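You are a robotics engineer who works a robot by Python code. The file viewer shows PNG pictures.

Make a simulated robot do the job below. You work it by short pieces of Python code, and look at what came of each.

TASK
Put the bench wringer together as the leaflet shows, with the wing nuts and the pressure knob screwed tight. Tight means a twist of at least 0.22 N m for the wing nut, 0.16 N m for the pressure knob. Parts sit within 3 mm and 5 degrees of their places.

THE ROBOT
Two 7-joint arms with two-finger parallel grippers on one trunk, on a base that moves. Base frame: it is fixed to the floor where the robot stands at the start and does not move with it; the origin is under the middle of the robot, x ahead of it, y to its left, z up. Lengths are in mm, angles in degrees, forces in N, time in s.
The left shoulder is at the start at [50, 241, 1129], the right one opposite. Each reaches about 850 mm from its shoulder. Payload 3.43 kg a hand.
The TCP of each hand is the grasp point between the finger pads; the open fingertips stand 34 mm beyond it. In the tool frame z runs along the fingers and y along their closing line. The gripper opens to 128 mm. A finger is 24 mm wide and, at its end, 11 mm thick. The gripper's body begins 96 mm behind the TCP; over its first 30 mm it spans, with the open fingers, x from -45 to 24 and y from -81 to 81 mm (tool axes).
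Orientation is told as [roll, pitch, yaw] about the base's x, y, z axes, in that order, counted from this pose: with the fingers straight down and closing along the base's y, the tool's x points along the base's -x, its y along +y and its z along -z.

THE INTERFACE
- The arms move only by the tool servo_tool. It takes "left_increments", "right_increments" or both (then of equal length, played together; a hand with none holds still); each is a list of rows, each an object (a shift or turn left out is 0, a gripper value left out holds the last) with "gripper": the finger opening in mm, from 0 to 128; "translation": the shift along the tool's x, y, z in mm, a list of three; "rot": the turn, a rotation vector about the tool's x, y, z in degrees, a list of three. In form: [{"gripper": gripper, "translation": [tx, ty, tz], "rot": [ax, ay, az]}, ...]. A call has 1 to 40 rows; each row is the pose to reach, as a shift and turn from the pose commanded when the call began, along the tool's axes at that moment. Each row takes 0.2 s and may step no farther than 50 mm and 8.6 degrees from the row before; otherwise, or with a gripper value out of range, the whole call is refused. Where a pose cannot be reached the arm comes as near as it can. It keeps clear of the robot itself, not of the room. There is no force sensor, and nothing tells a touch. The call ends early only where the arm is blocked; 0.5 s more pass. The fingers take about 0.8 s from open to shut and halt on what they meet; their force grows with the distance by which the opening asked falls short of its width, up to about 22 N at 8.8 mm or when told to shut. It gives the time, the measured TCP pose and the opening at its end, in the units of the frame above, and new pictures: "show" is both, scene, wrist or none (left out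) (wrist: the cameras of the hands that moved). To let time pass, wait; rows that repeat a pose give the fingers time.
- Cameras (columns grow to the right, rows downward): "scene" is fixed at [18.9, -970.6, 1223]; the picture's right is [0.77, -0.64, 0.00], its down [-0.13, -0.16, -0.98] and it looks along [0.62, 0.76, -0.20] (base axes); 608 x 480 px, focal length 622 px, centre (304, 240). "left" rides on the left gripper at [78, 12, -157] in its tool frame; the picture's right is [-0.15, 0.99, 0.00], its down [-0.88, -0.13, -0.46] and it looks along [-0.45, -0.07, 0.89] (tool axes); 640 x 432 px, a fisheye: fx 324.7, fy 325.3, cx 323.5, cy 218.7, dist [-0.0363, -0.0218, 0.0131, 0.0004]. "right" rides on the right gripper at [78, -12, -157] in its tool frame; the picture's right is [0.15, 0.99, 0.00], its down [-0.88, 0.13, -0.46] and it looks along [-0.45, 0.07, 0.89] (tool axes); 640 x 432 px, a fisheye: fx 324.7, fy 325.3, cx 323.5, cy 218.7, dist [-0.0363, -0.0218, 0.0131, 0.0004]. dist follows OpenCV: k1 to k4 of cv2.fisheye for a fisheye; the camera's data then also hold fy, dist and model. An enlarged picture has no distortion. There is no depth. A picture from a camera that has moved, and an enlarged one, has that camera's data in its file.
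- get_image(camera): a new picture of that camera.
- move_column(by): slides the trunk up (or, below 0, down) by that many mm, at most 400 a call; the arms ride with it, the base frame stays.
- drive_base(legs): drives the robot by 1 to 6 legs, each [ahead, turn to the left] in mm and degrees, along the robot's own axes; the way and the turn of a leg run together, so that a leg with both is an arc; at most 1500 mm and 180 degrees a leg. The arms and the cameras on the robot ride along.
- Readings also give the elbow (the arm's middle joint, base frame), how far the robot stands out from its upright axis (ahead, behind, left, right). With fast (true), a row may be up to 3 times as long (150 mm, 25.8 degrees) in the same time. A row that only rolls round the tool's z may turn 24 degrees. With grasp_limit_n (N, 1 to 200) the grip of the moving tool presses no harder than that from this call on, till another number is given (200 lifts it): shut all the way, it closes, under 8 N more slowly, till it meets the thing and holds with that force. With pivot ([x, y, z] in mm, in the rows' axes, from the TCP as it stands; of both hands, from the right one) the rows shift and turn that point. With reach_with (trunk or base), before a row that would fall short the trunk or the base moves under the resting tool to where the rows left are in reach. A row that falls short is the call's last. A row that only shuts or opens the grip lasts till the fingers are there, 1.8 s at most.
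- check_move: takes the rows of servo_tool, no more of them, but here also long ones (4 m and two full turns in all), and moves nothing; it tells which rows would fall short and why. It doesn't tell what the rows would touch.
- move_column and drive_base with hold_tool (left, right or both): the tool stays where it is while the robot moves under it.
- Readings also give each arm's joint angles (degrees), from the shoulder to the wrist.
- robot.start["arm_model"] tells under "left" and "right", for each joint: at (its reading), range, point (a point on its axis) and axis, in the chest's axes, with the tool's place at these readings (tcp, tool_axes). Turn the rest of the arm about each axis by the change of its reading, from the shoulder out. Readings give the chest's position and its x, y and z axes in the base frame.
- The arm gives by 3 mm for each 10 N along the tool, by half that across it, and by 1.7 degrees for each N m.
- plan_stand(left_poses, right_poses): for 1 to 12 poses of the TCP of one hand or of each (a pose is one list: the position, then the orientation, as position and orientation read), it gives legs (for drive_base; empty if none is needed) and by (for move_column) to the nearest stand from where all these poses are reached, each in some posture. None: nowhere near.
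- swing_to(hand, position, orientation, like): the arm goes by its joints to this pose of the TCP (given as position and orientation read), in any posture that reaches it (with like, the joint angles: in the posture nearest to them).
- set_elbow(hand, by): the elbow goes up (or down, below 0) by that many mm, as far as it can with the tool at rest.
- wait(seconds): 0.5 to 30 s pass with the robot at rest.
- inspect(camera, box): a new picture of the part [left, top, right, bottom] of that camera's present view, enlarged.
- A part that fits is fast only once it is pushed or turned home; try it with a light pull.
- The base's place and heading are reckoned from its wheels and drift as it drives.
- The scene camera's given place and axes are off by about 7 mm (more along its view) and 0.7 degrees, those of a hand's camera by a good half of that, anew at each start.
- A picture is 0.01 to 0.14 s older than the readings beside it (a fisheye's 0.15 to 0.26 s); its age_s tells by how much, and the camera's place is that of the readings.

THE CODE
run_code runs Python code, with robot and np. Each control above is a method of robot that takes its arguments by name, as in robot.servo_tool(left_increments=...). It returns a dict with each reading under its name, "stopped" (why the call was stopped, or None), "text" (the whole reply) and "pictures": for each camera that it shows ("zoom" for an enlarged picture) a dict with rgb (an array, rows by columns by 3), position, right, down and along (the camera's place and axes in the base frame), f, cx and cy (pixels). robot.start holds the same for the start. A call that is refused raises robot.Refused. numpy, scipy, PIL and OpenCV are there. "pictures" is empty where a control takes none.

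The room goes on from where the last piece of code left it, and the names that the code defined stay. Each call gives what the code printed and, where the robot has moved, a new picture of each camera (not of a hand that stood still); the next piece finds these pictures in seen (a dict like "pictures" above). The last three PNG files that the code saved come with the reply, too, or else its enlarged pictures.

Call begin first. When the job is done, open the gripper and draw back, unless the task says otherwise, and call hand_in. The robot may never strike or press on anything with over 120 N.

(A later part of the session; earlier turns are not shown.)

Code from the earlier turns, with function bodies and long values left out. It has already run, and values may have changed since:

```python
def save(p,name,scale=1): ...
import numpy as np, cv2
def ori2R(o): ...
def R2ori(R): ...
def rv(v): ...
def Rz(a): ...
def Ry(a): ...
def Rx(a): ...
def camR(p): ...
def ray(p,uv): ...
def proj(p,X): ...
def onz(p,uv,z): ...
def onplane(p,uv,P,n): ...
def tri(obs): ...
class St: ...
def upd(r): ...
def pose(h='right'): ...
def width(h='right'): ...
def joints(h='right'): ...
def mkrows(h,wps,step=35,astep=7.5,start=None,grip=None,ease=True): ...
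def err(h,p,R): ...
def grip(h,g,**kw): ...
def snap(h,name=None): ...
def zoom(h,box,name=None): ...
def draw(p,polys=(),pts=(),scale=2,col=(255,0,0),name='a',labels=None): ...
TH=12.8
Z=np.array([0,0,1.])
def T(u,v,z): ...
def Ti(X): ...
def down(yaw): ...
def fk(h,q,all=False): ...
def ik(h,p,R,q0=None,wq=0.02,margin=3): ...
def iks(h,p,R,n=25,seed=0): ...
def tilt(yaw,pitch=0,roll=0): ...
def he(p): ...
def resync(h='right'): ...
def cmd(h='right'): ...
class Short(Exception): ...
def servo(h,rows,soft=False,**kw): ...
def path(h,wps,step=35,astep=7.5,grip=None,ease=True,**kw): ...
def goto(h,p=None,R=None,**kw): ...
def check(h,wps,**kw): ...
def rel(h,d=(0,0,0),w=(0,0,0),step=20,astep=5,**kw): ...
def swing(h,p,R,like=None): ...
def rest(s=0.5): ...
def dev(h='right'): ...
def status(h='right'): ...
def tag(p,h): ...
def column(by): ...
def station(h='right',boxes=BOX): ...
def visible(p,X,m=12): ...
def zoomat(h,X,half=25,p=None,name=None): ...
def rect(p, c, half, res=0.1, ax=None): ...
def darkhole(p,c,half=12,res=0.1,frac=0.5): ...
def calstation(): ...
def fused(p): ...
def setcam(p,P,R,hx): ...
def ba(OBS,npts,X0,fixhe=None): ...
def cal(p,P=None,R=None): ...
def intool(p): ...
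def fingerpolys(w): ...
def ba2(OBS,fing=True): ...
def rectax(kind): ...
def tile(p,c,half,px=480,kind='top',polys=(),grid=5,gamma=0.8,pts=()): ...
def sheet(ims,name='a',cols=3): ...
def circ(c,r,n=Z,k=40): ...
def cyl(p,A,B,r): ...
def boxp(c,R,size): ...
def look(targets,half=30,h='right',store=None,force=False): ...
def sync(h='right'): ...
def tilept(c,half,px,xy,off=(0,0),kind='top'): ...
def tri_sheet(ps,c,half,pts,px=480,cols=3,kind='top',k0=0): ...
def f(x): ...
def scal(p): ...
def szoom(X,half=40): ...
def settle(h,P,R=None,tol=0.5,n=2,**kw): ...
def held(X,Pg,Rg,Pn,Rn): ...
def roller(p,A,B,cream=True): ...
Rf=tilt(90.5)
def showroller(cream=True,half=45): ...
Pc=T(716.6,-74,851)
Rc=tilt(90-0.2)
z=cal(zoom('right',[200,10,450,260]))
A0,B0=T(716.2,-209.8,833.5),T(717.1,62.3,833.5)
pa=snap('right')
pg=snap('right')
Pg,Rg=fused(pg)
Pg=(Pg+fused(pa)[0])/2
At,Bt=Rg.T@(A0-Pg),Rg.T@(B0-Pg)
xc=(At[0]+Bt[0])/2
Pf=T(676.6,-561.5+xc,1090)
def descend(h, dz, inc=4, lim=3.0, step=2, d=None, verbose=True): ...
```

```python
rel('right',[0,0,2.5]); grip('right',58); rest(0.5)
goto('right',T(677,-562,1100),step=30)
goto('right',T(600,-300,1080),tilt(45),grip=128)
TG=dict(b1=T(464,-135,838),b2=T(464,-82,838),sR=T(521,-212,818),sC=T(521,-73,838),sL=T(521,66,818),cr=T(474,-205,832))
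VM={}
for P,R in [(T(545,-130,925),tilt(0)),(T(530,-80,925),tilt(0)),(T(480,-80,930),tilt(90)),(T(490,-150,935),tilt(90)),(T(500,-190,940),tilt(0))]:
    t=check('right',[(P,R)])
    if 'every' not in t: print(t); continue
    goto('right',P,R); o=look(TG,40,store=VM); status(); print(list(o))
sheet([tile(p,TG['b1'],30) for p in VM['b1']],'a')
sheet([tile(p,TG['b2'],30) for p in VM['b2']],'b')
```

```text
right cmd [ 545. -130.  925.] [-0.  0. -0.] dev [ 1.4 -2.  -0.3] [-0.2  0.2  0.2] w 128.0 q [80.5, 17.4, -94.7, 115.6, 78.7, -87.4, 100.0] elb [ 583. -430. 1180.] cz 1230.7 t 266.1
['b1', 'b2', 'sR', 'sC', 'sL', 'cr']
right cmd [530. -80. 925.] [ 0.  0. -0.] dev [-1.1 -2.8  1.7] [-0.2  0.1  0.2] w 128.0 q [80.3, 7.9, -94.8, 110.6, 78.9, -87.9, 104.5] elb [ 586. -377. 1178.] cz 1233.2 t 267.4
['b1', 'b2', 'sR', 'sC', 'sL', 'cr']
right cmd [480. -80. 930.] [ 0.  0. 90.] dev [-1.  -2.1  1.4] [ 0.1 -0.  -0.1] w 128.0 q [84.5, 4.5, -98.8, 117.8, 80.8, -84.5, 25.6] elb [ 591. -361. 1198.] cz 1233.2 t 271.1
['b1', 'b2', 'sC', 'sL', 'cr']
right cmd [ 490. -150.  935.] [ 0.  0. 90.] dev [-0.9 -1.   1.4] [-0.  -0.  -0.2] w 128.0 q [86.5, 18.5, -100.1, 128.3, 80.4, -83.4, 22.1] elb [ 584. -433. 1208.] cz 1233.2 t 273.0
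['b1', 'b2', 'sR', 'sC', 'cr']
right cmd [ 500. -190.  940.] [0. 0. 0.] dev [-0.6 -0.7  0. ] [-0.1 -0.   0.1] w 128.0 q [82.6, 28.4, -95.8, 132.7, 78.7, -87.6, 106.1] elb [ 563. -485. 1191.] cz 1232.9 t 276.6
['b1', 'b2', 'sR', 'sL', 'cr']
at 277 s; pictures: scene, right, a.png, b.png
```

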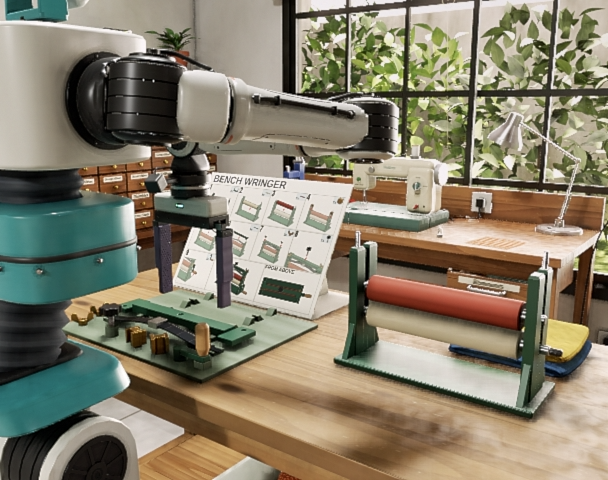

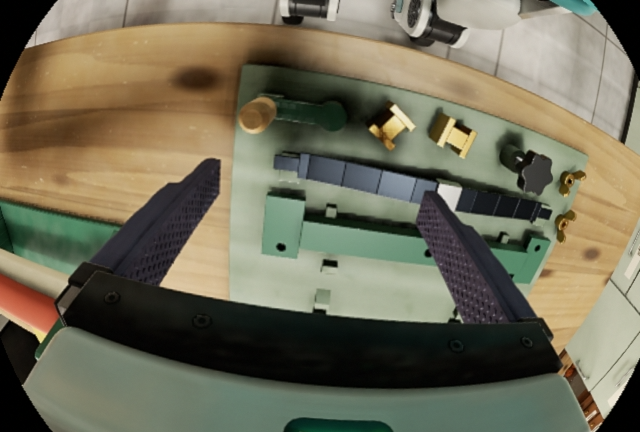

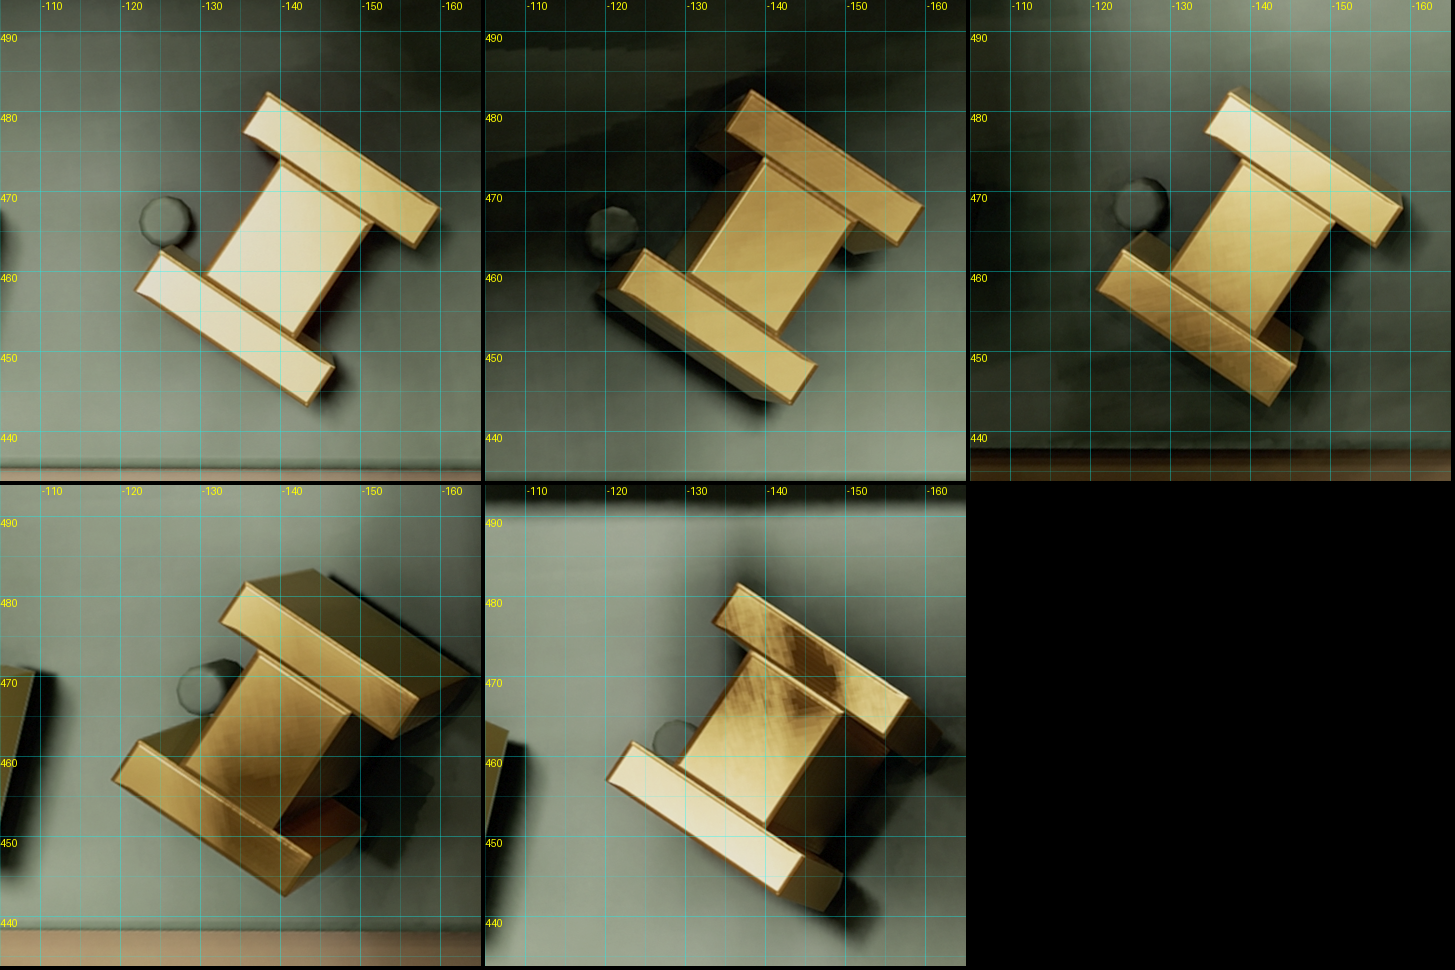

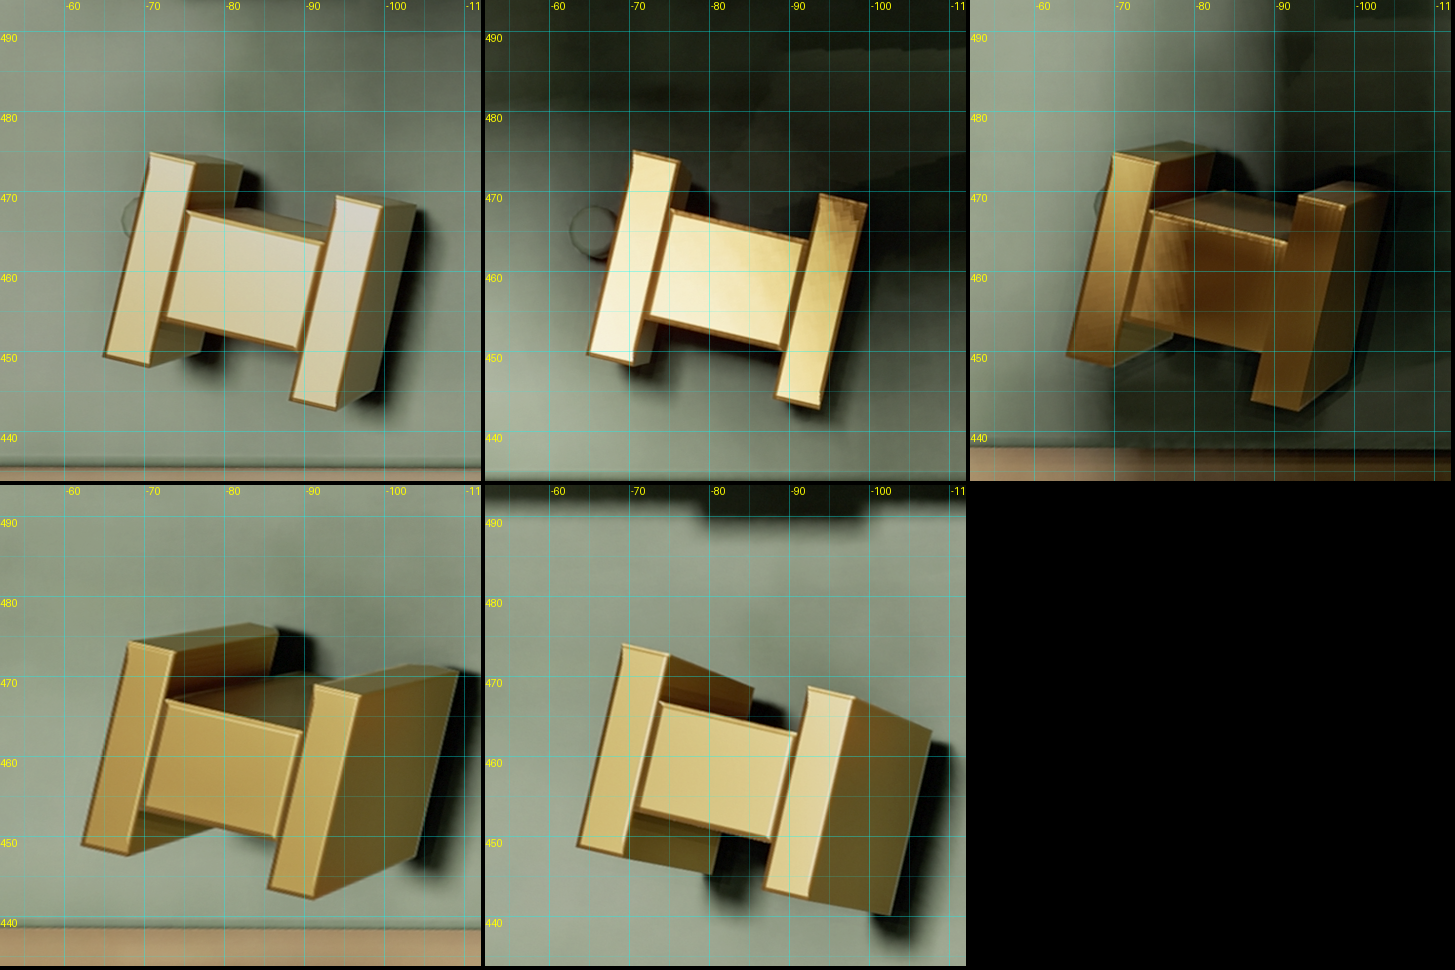

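```python
pk=dict(b1=[[(268,92),(751,90),(1230,92),(246,582),(738,583)],[(440,207),(924,205),(1403,207),(419,698),(910,697)],[(307,405),(791,405),(1269,406),(285,897),(778,895)],[(134,290),(618,289),(1096,290),(111,780),(606,780)]],
b2=[[(150,152),(634,150),(1114,152),(128,641),(623,644)],[(383,205),(868,204),(1346,206),(362,694),(855,696)],[(336,411),(820,409),(1299,411),(314,899),(808,899)],[(102,357),(586,355),(1066,356),(80,845),(576,847)]])
BL={}
for k in pk:
    C=[]
    for pts in pk[k]:
        X,e=tri_sheet(VM[k],TG[k],30,pts); C.append(X); print(k,Ti(X),e)
    C=np.array(C); c=C.mean(0); e1=(C[1]-C[0]+C[2]-C[3])/2; e2=(C[0]-C[3]+C[1]-C[2])/2
    print(Ti(c),np.linalg.norm(e1),np.linalg.norm(e2),np.degrees(np.arctan2(*Ti(e1)[1::-1])),np.degrees(np.arctan2(*Ti(e2)[1::-1])))
    BL[k]=(c,e1,e2)
c=BL['b1'][0]; z=szoom(c-[0,0,15],35); n=BL['b1'][1]/np.linalg.norm(BL['b1'][1]); n[2]=0
im1=tile(z,c-13*n-[0,0,15],25,600,kind=(np.cross(n,Z),-Z))
sheet([im1,tile(z,c+13*n-[0,0,15],25,600,kind=(np.cross(n,Z),-Z))],'a')
sheet([tile(p,TG['sR'],25) for p in VM['sR']][:3]+[tile(p,TG['sL'],25) for p in VM['sL']][:3]+[tile(p,TG['sC'],25) for p in VM['sC']][:3],'b')
```

```text
b1 [ 482.08 -137.7   841.52] [0.89 0.27 0.54 0.65 1.14]
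b1 [ 467.91 -158.97  841.69] [0.8  0.27 0.57 0.57 1.07]
b1 [ 443.43 -142.58  841.7 ] [0.87 0.13 0.53 0.66 0.97]
b1 [ 457.69 -121.26  841.59] [0.84 0.14 0.54 0.79 1.04]
[ 462.77 -140.13  841.63] 25.601395229206158 29.436934188184118 -123.72748241269942 -33.8917568237703
b2 [474.7  -70.92 841.1 ] [0.77 0.27 0.52 0.84 1.19]
b2 [468.13 -99.75 841.38] [0.77 0.17 0.43 0.72 1.1 ]
b2 [442.89 -93.94 841.47] [0.76 0.16 0.41 0.76 0.91]
b2 [449.49 -64.98 840.97] [0.72 0.19 0.52 0.89 1.04]
[458.8  -82.4  841.23] 29.63518265914205 25.904601126125417 -102.83754040476845 -13.118269832770219
at 277 s; pictures: a.png, b.png
```

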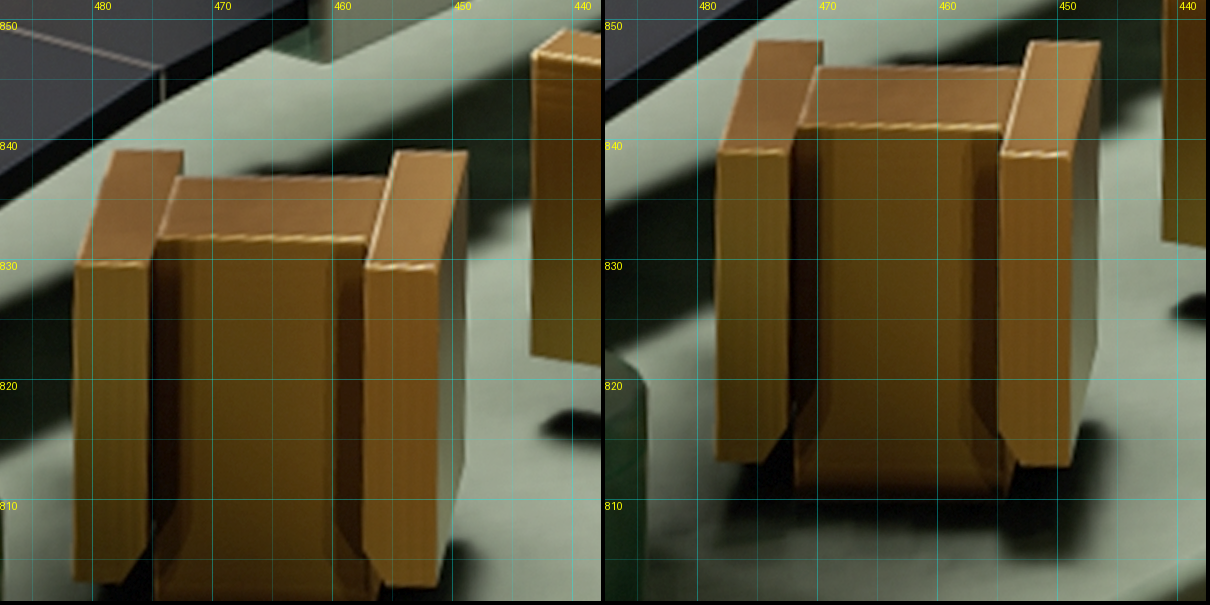

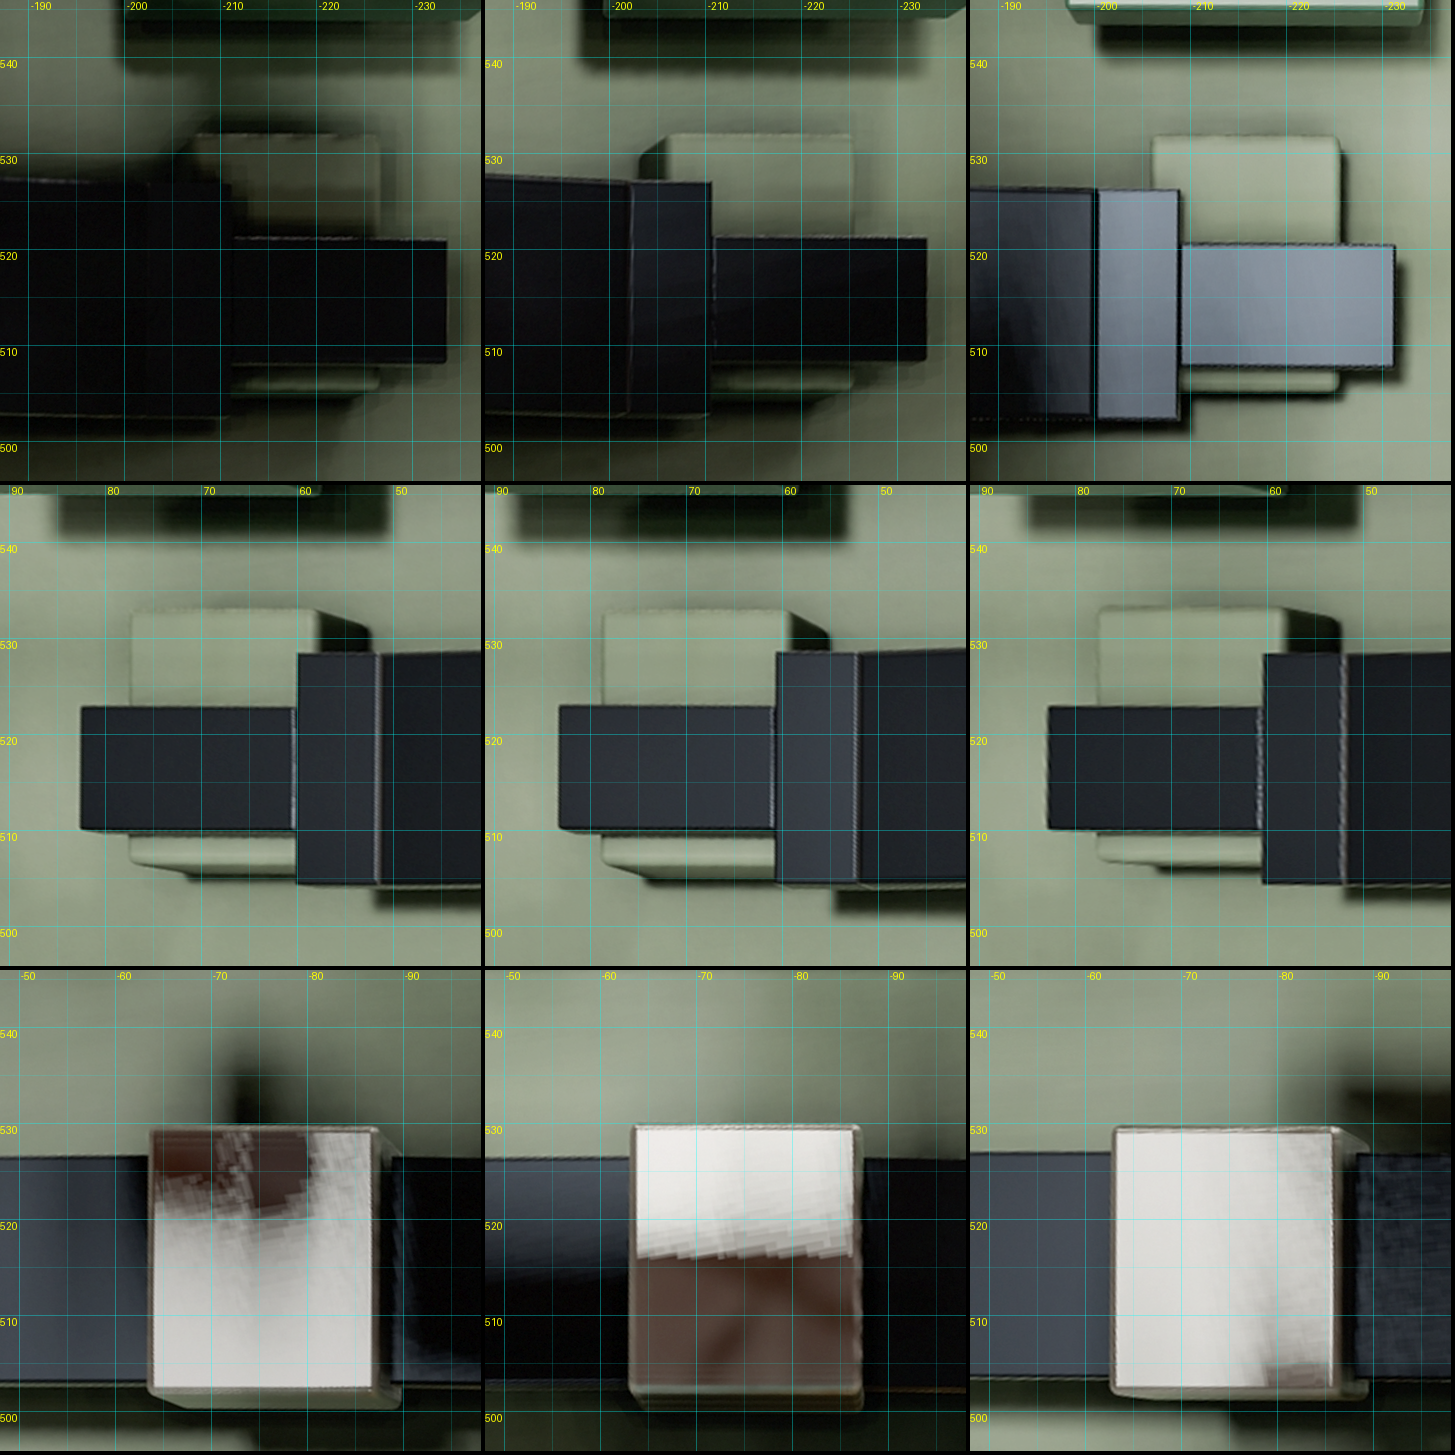

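```python
def blockp(c,R):
    # c: top centre; R: x along flange, y flange normal, z up
    out=[]
    for s_ in(1,-1): out+=boxp(c+R@[0,s_*11.75,-13],R,(25.7,6,26))
    return out+boxp(c+R@[0,0,-15],R,(14,17.5,30))
def toolview(polys,box=[240,90,410,260],name='a',scale=1.4,pts=()):
    z=intool(zoom('right',box)); draw(z,polys,pts,scale=scale,name=name); return z
c=T(462.8,-140.2,840); yaw=56.2
goto('right',c+[0,0,100],tilt(yaw),grip=44)
print(settle('right',c+[0,0,50],n=1)); rest(); status()
z=cal(zoom('right',[240,90,410,260])); draw(z,blockp(c,Rz(TH+yaw)),scale=1.2,name='a')
```

```text
[-0.06 -1.11  3.57]
right cmd [ 462.8 -140.2  890. ] [ 0.   0.  56.2] dev [-0.2 -1.1 -0.8] [ 0.08 -0.06 -0.  ] w 44.3 q [80.3, 14.3, -105.8, 128.0, 71.2, -81.8, 61.6] elb [ 580. -414. 1173.] cz 1230.5 t 281.3
at 281 s; pictures: scene, right, a.png
```

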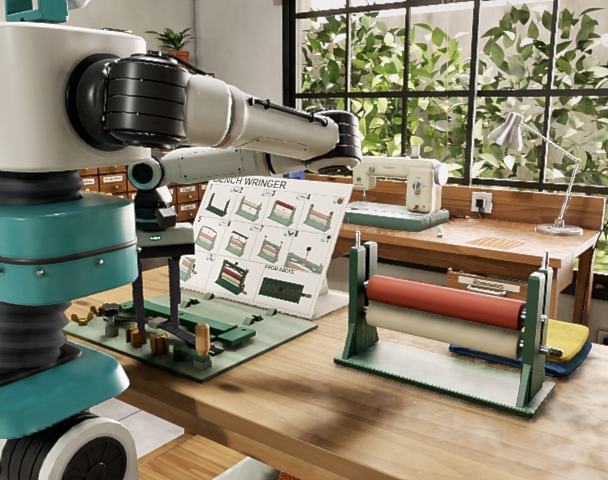

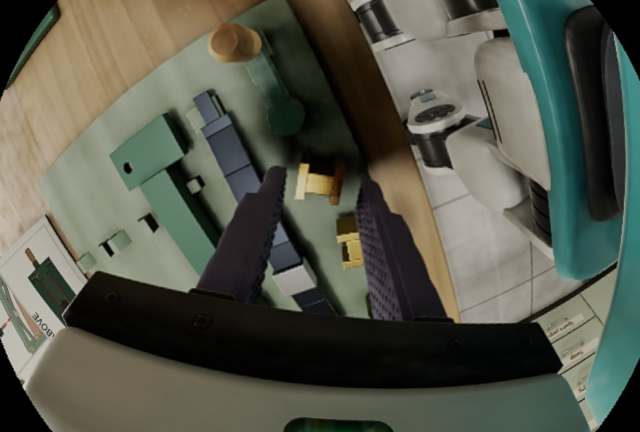

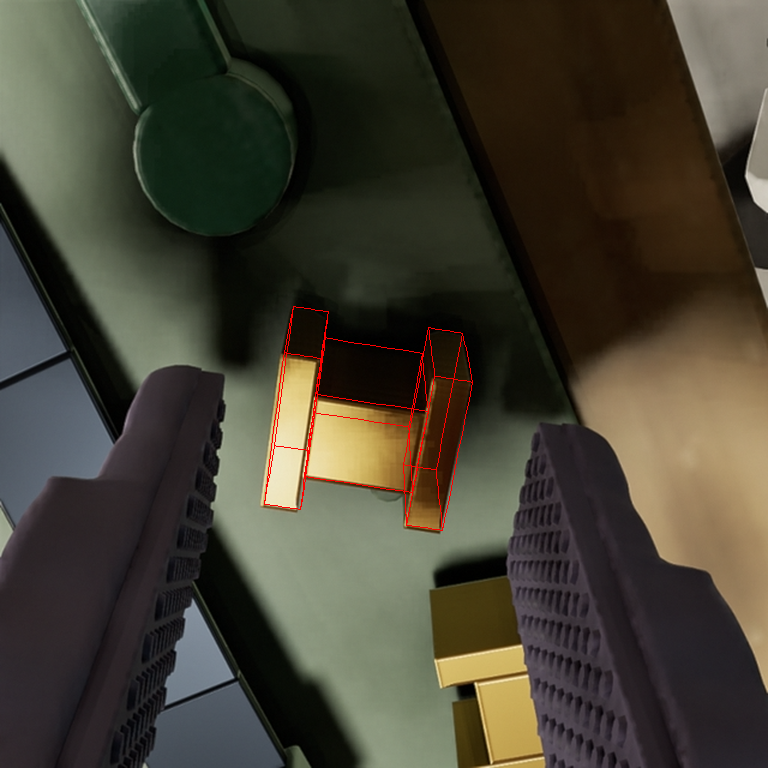

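```python
goto('right',c+[0,0,24]+T(0,0.6,0),step=8); rest(); status()
print(grip('right',0)); rest(); pg=snap('right'); Pg,Rg=fused(pg)
ct=Rg.T@(c-Pg); Rt=Rg.T@Rz(TH+yaw); print(ct)
rel('right',[0,0,15],step=5); rel('right',[0,0,50]); rest(); status()
ct[1]=0.4
z=toolview(blockp(ct,Rt),[270,130,380,240])
```

```text
right cmd [ 462.8 -139.6  864. ] [ 0.   0.  56.2] dev [-0.5  1.  -2.4] [ 0.08 -0.06 -0.  ] w 44.3 q [77.5, 13.8, -108.7, 125.3, 67.2, -79.9, 60.8] elb [ 579. -409. 1156.] cz 1230.5 t 283.4
29.0
[ 1.88 -1.28 21.94]
right cmd [ 462.8 -139.6  929. ] [ 0.   0.  56.2] dev [-0.5  0.5 -2.6] [ 0.08 -0.06 -0.  ] w 29.0 q [83.5, 14.5, -100.1, 130.1, 77.5, -85.1, 61.9] elb [ 584. -412. 1189.] cz 1230.5 t 287.9
at 288 s; pictures: scene, right, a.png
```

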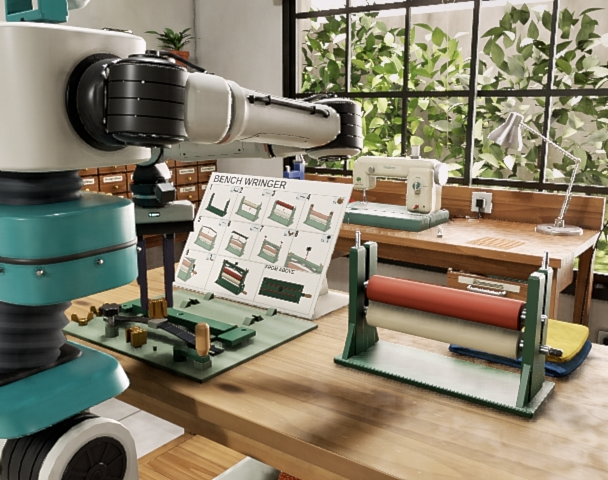

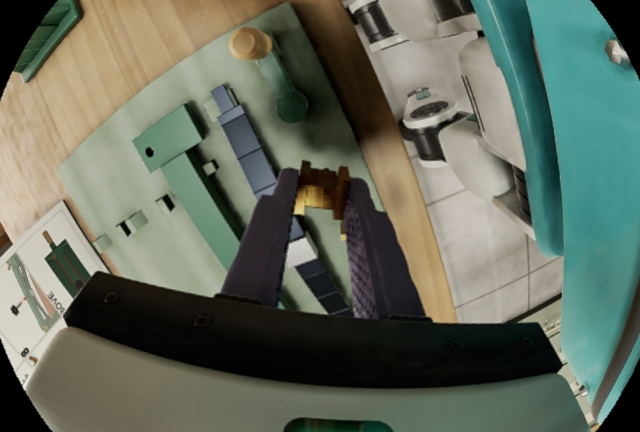

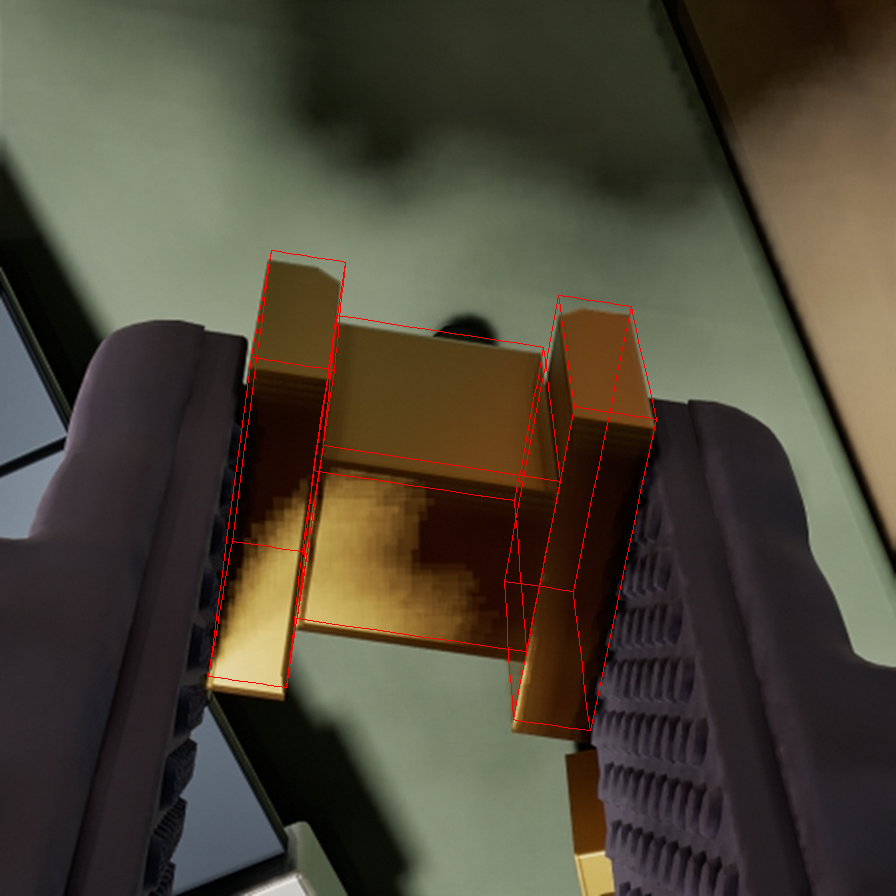

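```python
ct[0]=1.0; Rt=np.diag([1.,-1,-1])
FY=0.5; RF=Rz(TH+FY)
SL=dict(L=T(675.5,-416.3,999),R=T(678.0,-706.7,999))
def postp(k,low=60):
    out=[]; c=SL[k]
    for s_ in (1,-1):
        out+=boxp(c+RF@[s_*(7.6+11.7),0,-6-low/2],RF,(23.4,15,low))
        out+=boxp(c+RF@[s_*(11+9.7),0,0],RF,(19.4,11,0))[:1]
    return out
STUD=dict(L=T(655.5,-416.5,1025.3),R=T(698.2,-706.5,1025.3))
goto('right',T(520,-200,1080),tilt(20))
goto('right',T(640,-560,1100),tilt(FY))
Rb=tilt(FY); Pb=SL['R']+[0,0,35]-Rb@ct
goto('right',Pb+[0,0,40],Rb)
print(settle('right',Pb,Rb,step=10,n=1)); rest(); status()
def blockview(k):
    z=cal(zoom('right',[265,105,385,235])); P,R=fused(z)
    print('block at',Ti(P+R@ct),'slot',Ti(SL[k]))
    draw(z,postp(k)+[circ(STUD[k],3)],scale=1.2,name='a')
    s_=szoom(SL[k]+[0,0,5],40); draw(s_,blockp(P+R@ct,R@Rt),scale=1.3,name='b')
blockview('R')
```

```text
[ 0.09  0.92 -2.31]
right cmd [ 679.  -707.1 1055.9] [0.  0.  0.5] dev [ 0.4 -1.9 -0.5] [-0.1  0.2  0.1] w 29.0 q [90.3, 74.6, -78.5, 66.9, 85.3, -100.9, -7.4] elb [ 392. -655. 1239.] cz 1231.7 t 297.9
block at [ 678.64 -707.99 1034.  ] slot [ 678.  -706.7  999. ]
at 298 s; pictures: scene, right, a.png, b.png
```

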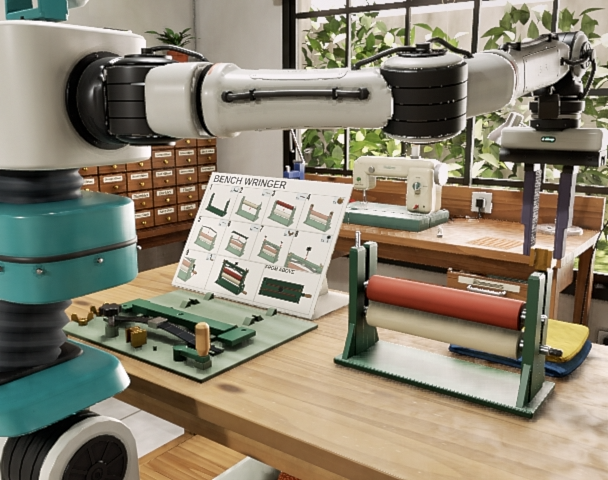

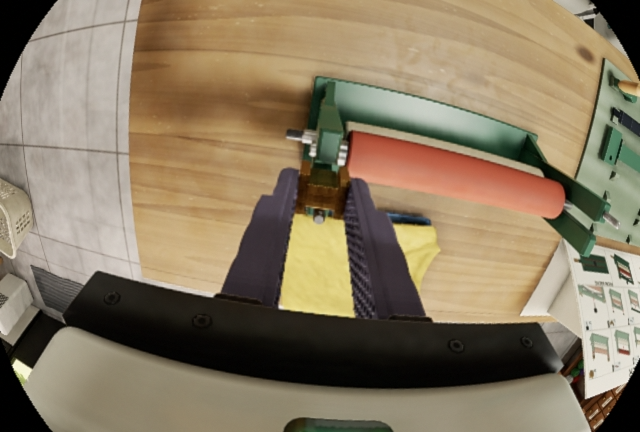

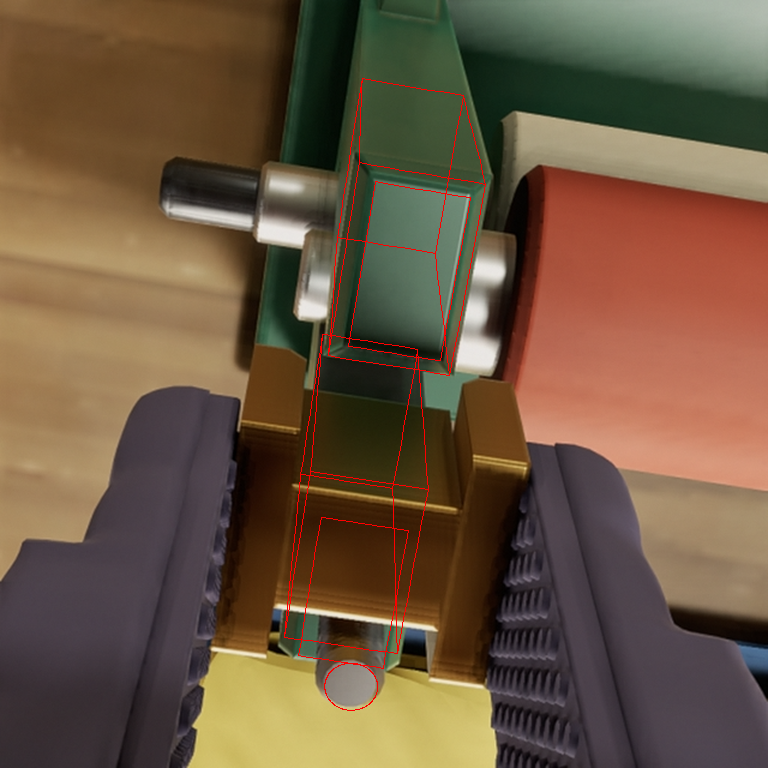

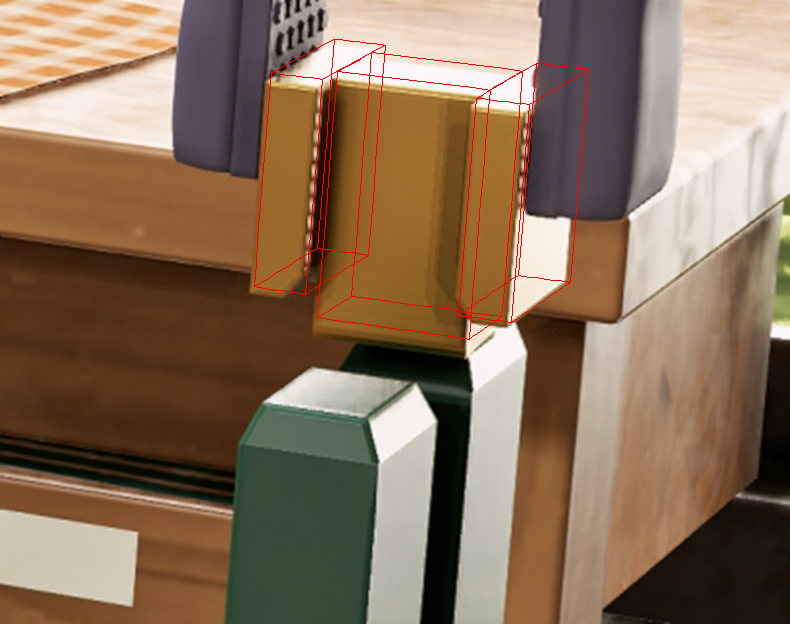

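```python
rel('right',T(-0.6,1.3,0)); 
print(descend('right',24,inc=4,step=2)); status()
print(descend('right',36,inc=9,step=4)); status()
print(descend('right',12,inc=2,lim=2.5)); status()
P,R=fused(snap('right')); print(Ti(P+R@ct))
s_=szoom(SL['R']-[0,0,45],45); draw(s_,blockp(P+R@ct,R@Rt),scale=1.3,name='b')
```

```text
l0 0.5 [(1051.9, -1.2), (1047.9, -1.8), (1043.9, -1.7), (1039.9, -0.8), (1035.9, -1.5), (1031.9, 0.3)]
True
right cmd [ 678.4 -705.8 1031.9] [0.  0.  0.5] dev [ 1.1  0.1 -0. ] [-0.2  0.1  0.1] w 29.0 q [87.1, 75.5, -78.9, 68.3, 86.1, -97.4, -6.7] elb [ 387. -654. 1230.] cz 1231.7 t 303.5
l0 0.2 [(1022.9, -1.4), (1013.9, -1.3), (1004.9, -0.0), (995.9, 0.1)]
True
right cmd [ 678.4 -705.8  995.9] [0.  0.  0.5] dev [ 0.3 -0.4  0.6] [-0.2 -0.1  0.1] w 29.0 q [82.3, 76.2, -79.8, 69.3, 87.1, -91.7, -6.3] elb [ 382. -655. 1224.] cz 1231.7 t 307.6
l0 0.3 [(993.9, 0.3), (991.9, 1.4), (989.9, -0.4), (987.9, 0.6), (985.9, 2.4), (983.9, 4.4)]
False
right cmd [ 678.4 -705.8  983.9] [0.  0.  0.5] dev [-0.9 -1.   4.6] [-0.3 -0.3 -0. ] w 29.0 q [81.1, 76.1, -79.9, 69.1, 87.3, -90.4, -6.4] elb [ 384. -654. 1220.] cz 1233.1 t 311.0
[ 677.18 -706.12  966.64]
at 311 s; pictures: scene, right, b.png
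```

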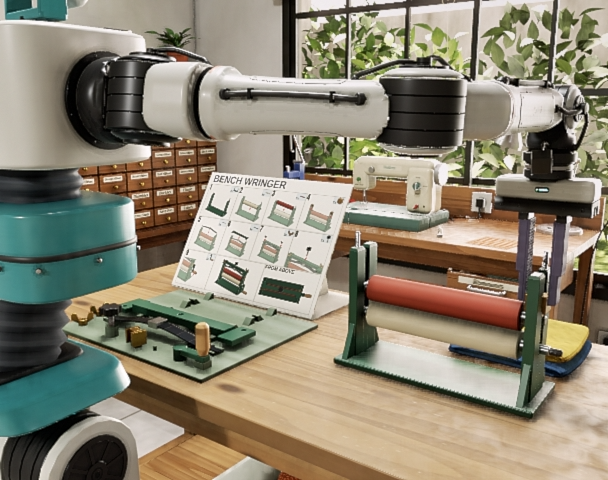

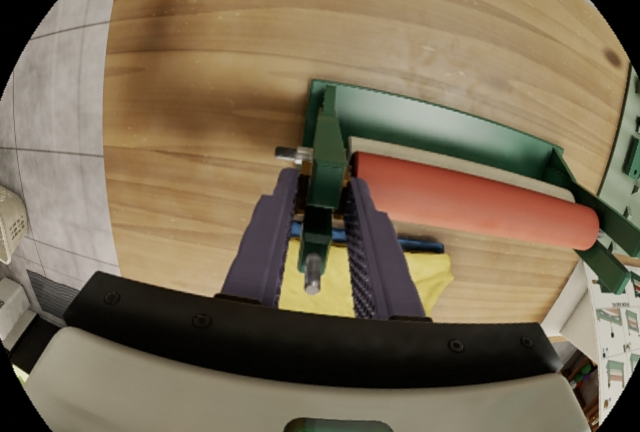

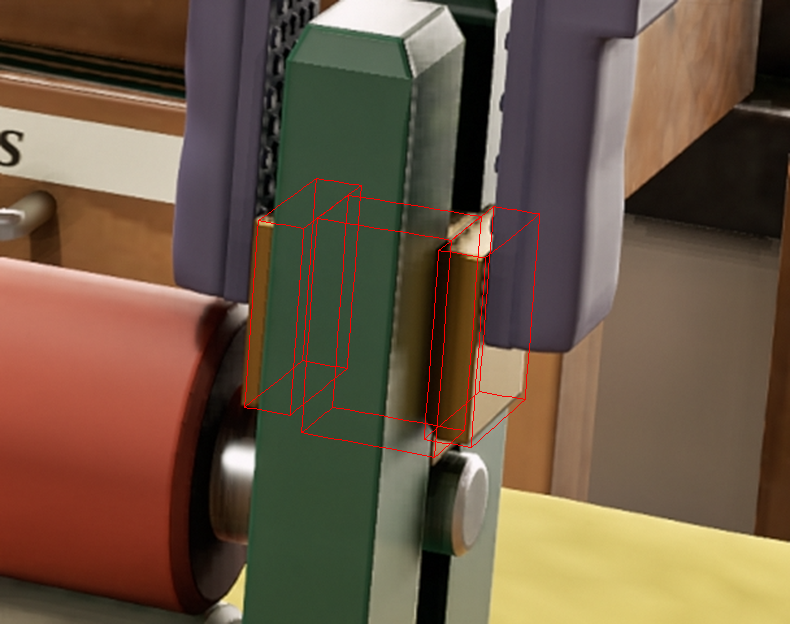

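```python
rel('right',[0,0,4]); grip('right',44); rest()
goto('right',cmd()[0]*[1,1,0]+[0,0,1095],step=25)
goto('right',T(600,-350,1095),tilt(0))
c=T(458.8,-82.5,840); yaw=-13.0
goto('right',T(480,-110,980),tilt(yaw))
goto('right',c+[0,0,100],tilt(yaw))
print(settle('right',c+[0,0,50],n=1)); rest(); status()
z=cal(zoom('right',[240,90,410,260])); draw(z,blockp(c,Rz(TH+yaw)),scale=1.2,name='a')
```

```text
!! right hand out of reach, approached as far as the arm can row 1 (row 1: the arm would meet the robot's body; short by 18.0 mm and 0.0 degrees)
Traceback (most recent call last):
  File "code52", line 8, in <module>
    print(settle('right',c+[0,0,50],n=1)); rest(); status()
          ~~~~~~^^^^^^^^^^^^^^^^^^^^^^^^
  File "code37", line 3, in settle
    goto(h,P,R,**kw)
    ~~~~^^^^^^^^^^^^
Short: clock: 321.5
left_position: [428.4, 447.2, 1106.3]
left_orientation: [10.7, -12.7, 166.5]
left_gripper_width: 127.6
left_joint angles: [157.7, 82.9, -143.7, 104.5, -70.3, 115.5, -4.3]
left_elbow: [194.8, 483.9, 1268.9]
right_position: [465.7, 20.4, 932.4]
right_orientation: [0.1, 0.1, -0.1]
right_gripper_width: 44.2
right_joint angles: [84.0, 3.4, -98.1, 121.1, 80.5, -85.7, 132.8]
right_elbow: [651.9, -210.6, 1191.6]
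right hand out of reach, approached as far as the arm can: row 1 (row 1: the arm would meet the robot's body; short by 18.0 mm and 0.0 degrees)
right joints allow a turn about the tool's z of: [40.0, 0.0]
trunk travel left (down, up): [-402.0, -1.0]
robot x, y, heading: [249.9, -69.4, 14.5]
stands out: [436.0, 280.0, 607.0, 305.0]
chest position: [246.6, -68.1, 1227.2]
chest axes: [[0.9695, 0.245, -0.0001], [-0.245, 0.9695, 0.0], [0.0001, 0.0, 1.0]]
at 322 s; pictures: scene, right
```

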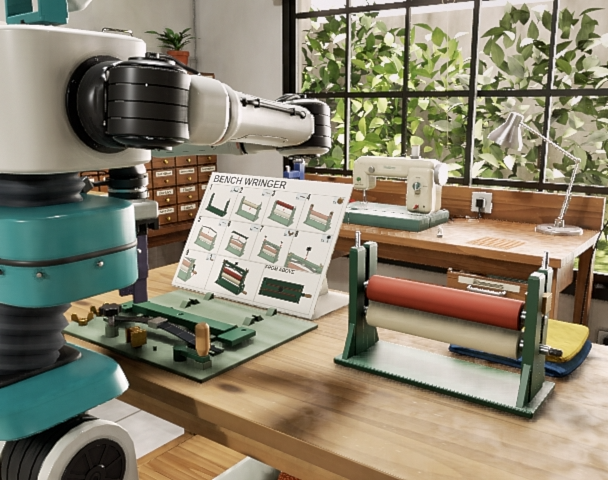

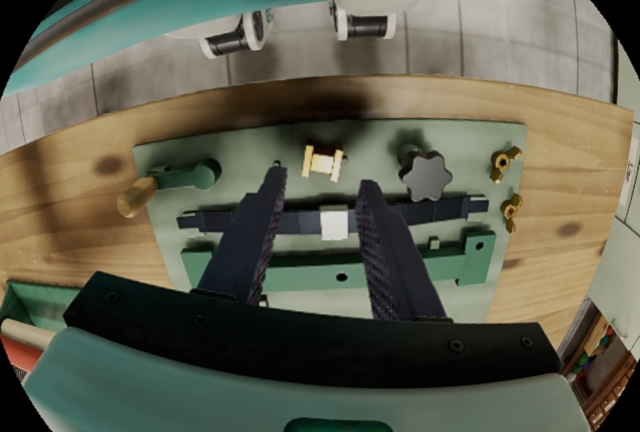

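```python
yaw=167.0
goto('right',T(490,-85,950),tilt(-13))
goto('right',None,tilt(80)); goto('right',c+[0,0,100],tilt(yaw))
print(settle('right',c+[0,0,50],n=1)); rest(); status()
z=cal(zoom('right',[240,90,410,260])); draw(z,blockp(c,Rz(TH+yaw)),scale=1.2,name='a')
```

```text
[ 1.32  0.42 -1.02]
right cmd [458.8 -82.5 890. ] [  0.   0. 167.] dev [-0.9 -1.7 -0.8] [-0.05 -0.19 -0.2 ] w 44.2 q [85.8, 1.3, -108.1, 118.7, 77.2, -76.4, -45.8] elb [ 590. -340. 1199.] cz 1231.6 t 331.1
at 331 s; pictures: scene, right, a.png
```

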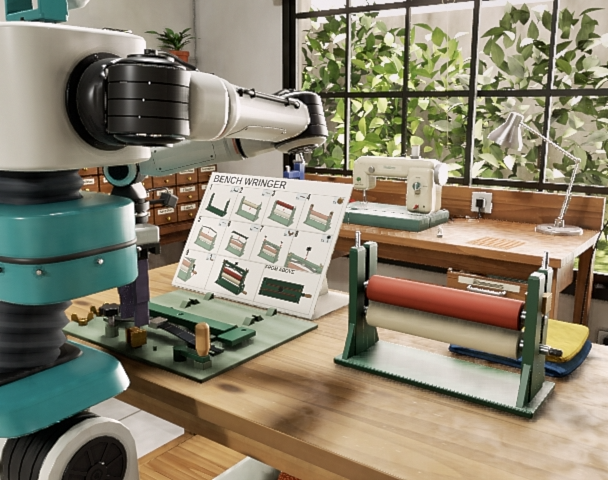

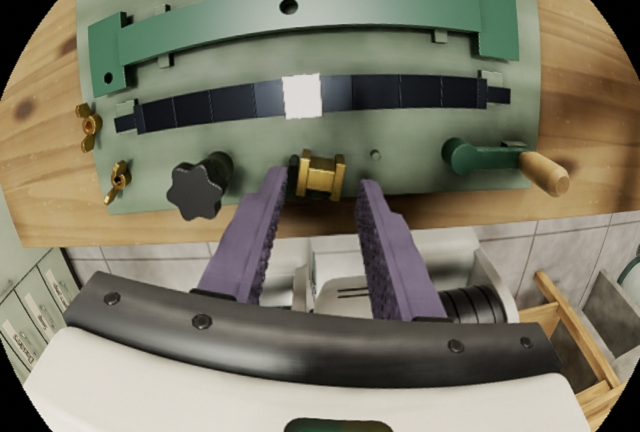

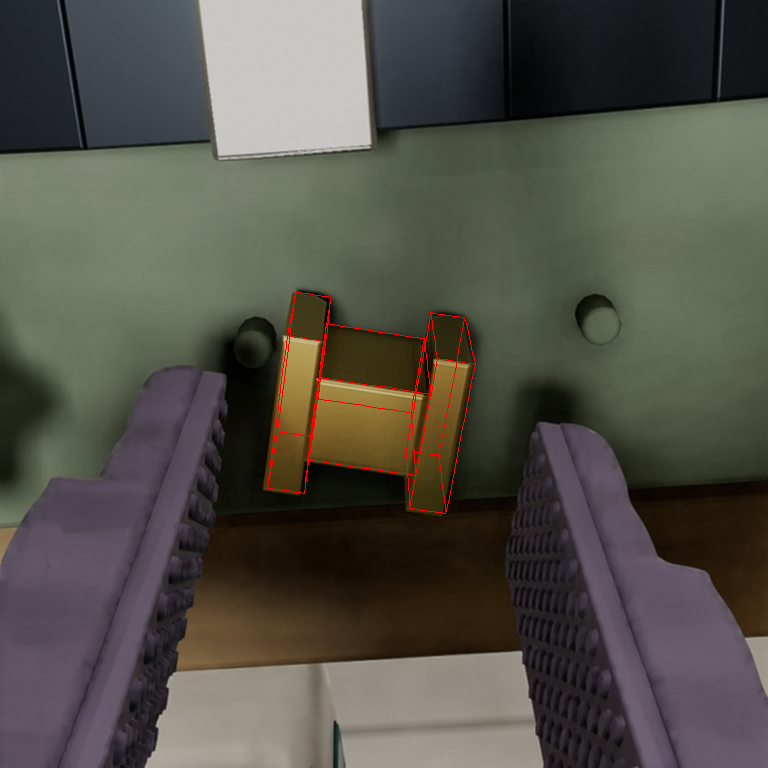

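```python
goto('right',c+[0,0,23.5]+T(0.8,0.6,0),step=8); rest(); status()
print(grip('right',0)); rest(); pg=snap('right'); Pg,Rg=fused(pg)
ct=Rg.T@(c-Pg); print(ct)
rel('right',[0,0,15],step=5); rel('right',[0,0,60]); rest(); status()
ct[1]=0.4
z=toolview(blockp(ct,Rt),[270,130,380,240])
```

```text
right cmd [459.6 -81.9 863.5] [  0.   0. 167.] dev [-2.4  0.2  0.8] [-0.05 -0.19 -0.2 ] w 44.2 q [83.1, 0.7, -111.2, 116.6, 73.7, -74.6, -45.9] elb [ 587. -338. 1185.] cz 1231.6 t 333.1
29.1
[ 2.2   0.74 24.56]
right cmd [459.6 -81.9 938.5] [  0.   0. 167.] dev [-1.5  1.2  2.2] [-0.05 -0.19 -0.2 ] w 29.1 q [90.1, 2.1, -101.0, 121.0, 84.3, -80.6, -46.1] elb [ 595. -345. 1228.] cz 1231.6 t 338.0
at 338 s; pictures: scene, right, a.png
```

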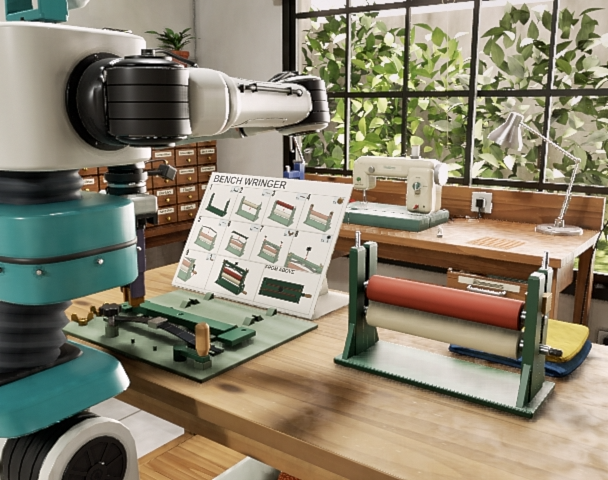

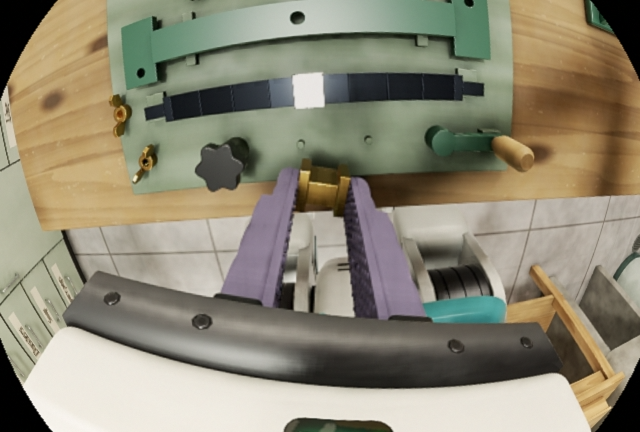

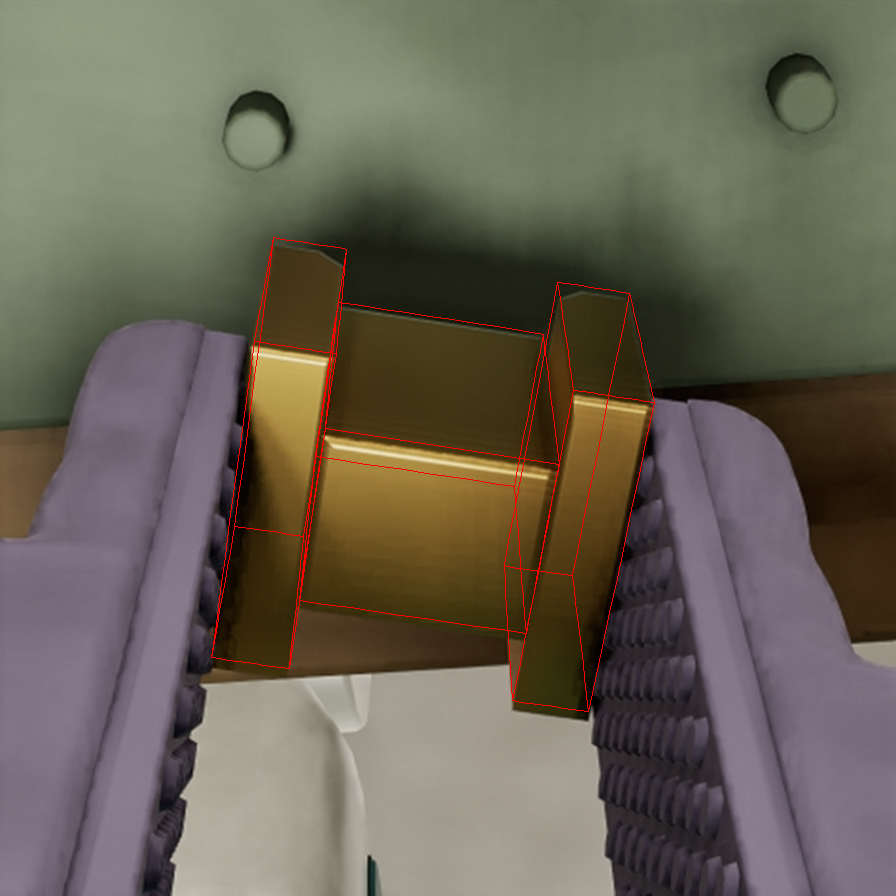

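```python
ct[0]=1.75
goto('right',T(540,-200,1080),tilt(90))
Rb=tilt(FY); Pb=SL['L']+[0,0,37]-Rb@ct
goto('right',Pb+[0,0,40],Rb)
print(settle('right',Pb,Rb,step=10,n=1)); rest(); status()
blockview('L')
```

```text
[-2.7  -0.87  1.98]
right cmd [ 677.3 -416.7 1060.6] [0.  0.  0.5] dev [ 1.  -1.7 -0.7] [-0.2 -0.   0. ] w 29.1 q [105.9, 59.9, -98.2, 104.1, 99.0, -93.8, 44.8] elb [ 456. -617. 1276.] cz 1230.4 t 347.5
block at [ 676.08 -417.77 1035.9 ] slot [ 675.5 -416.3  999. ]
at 348 s; pictures: scene, right, a.png, b.png
```

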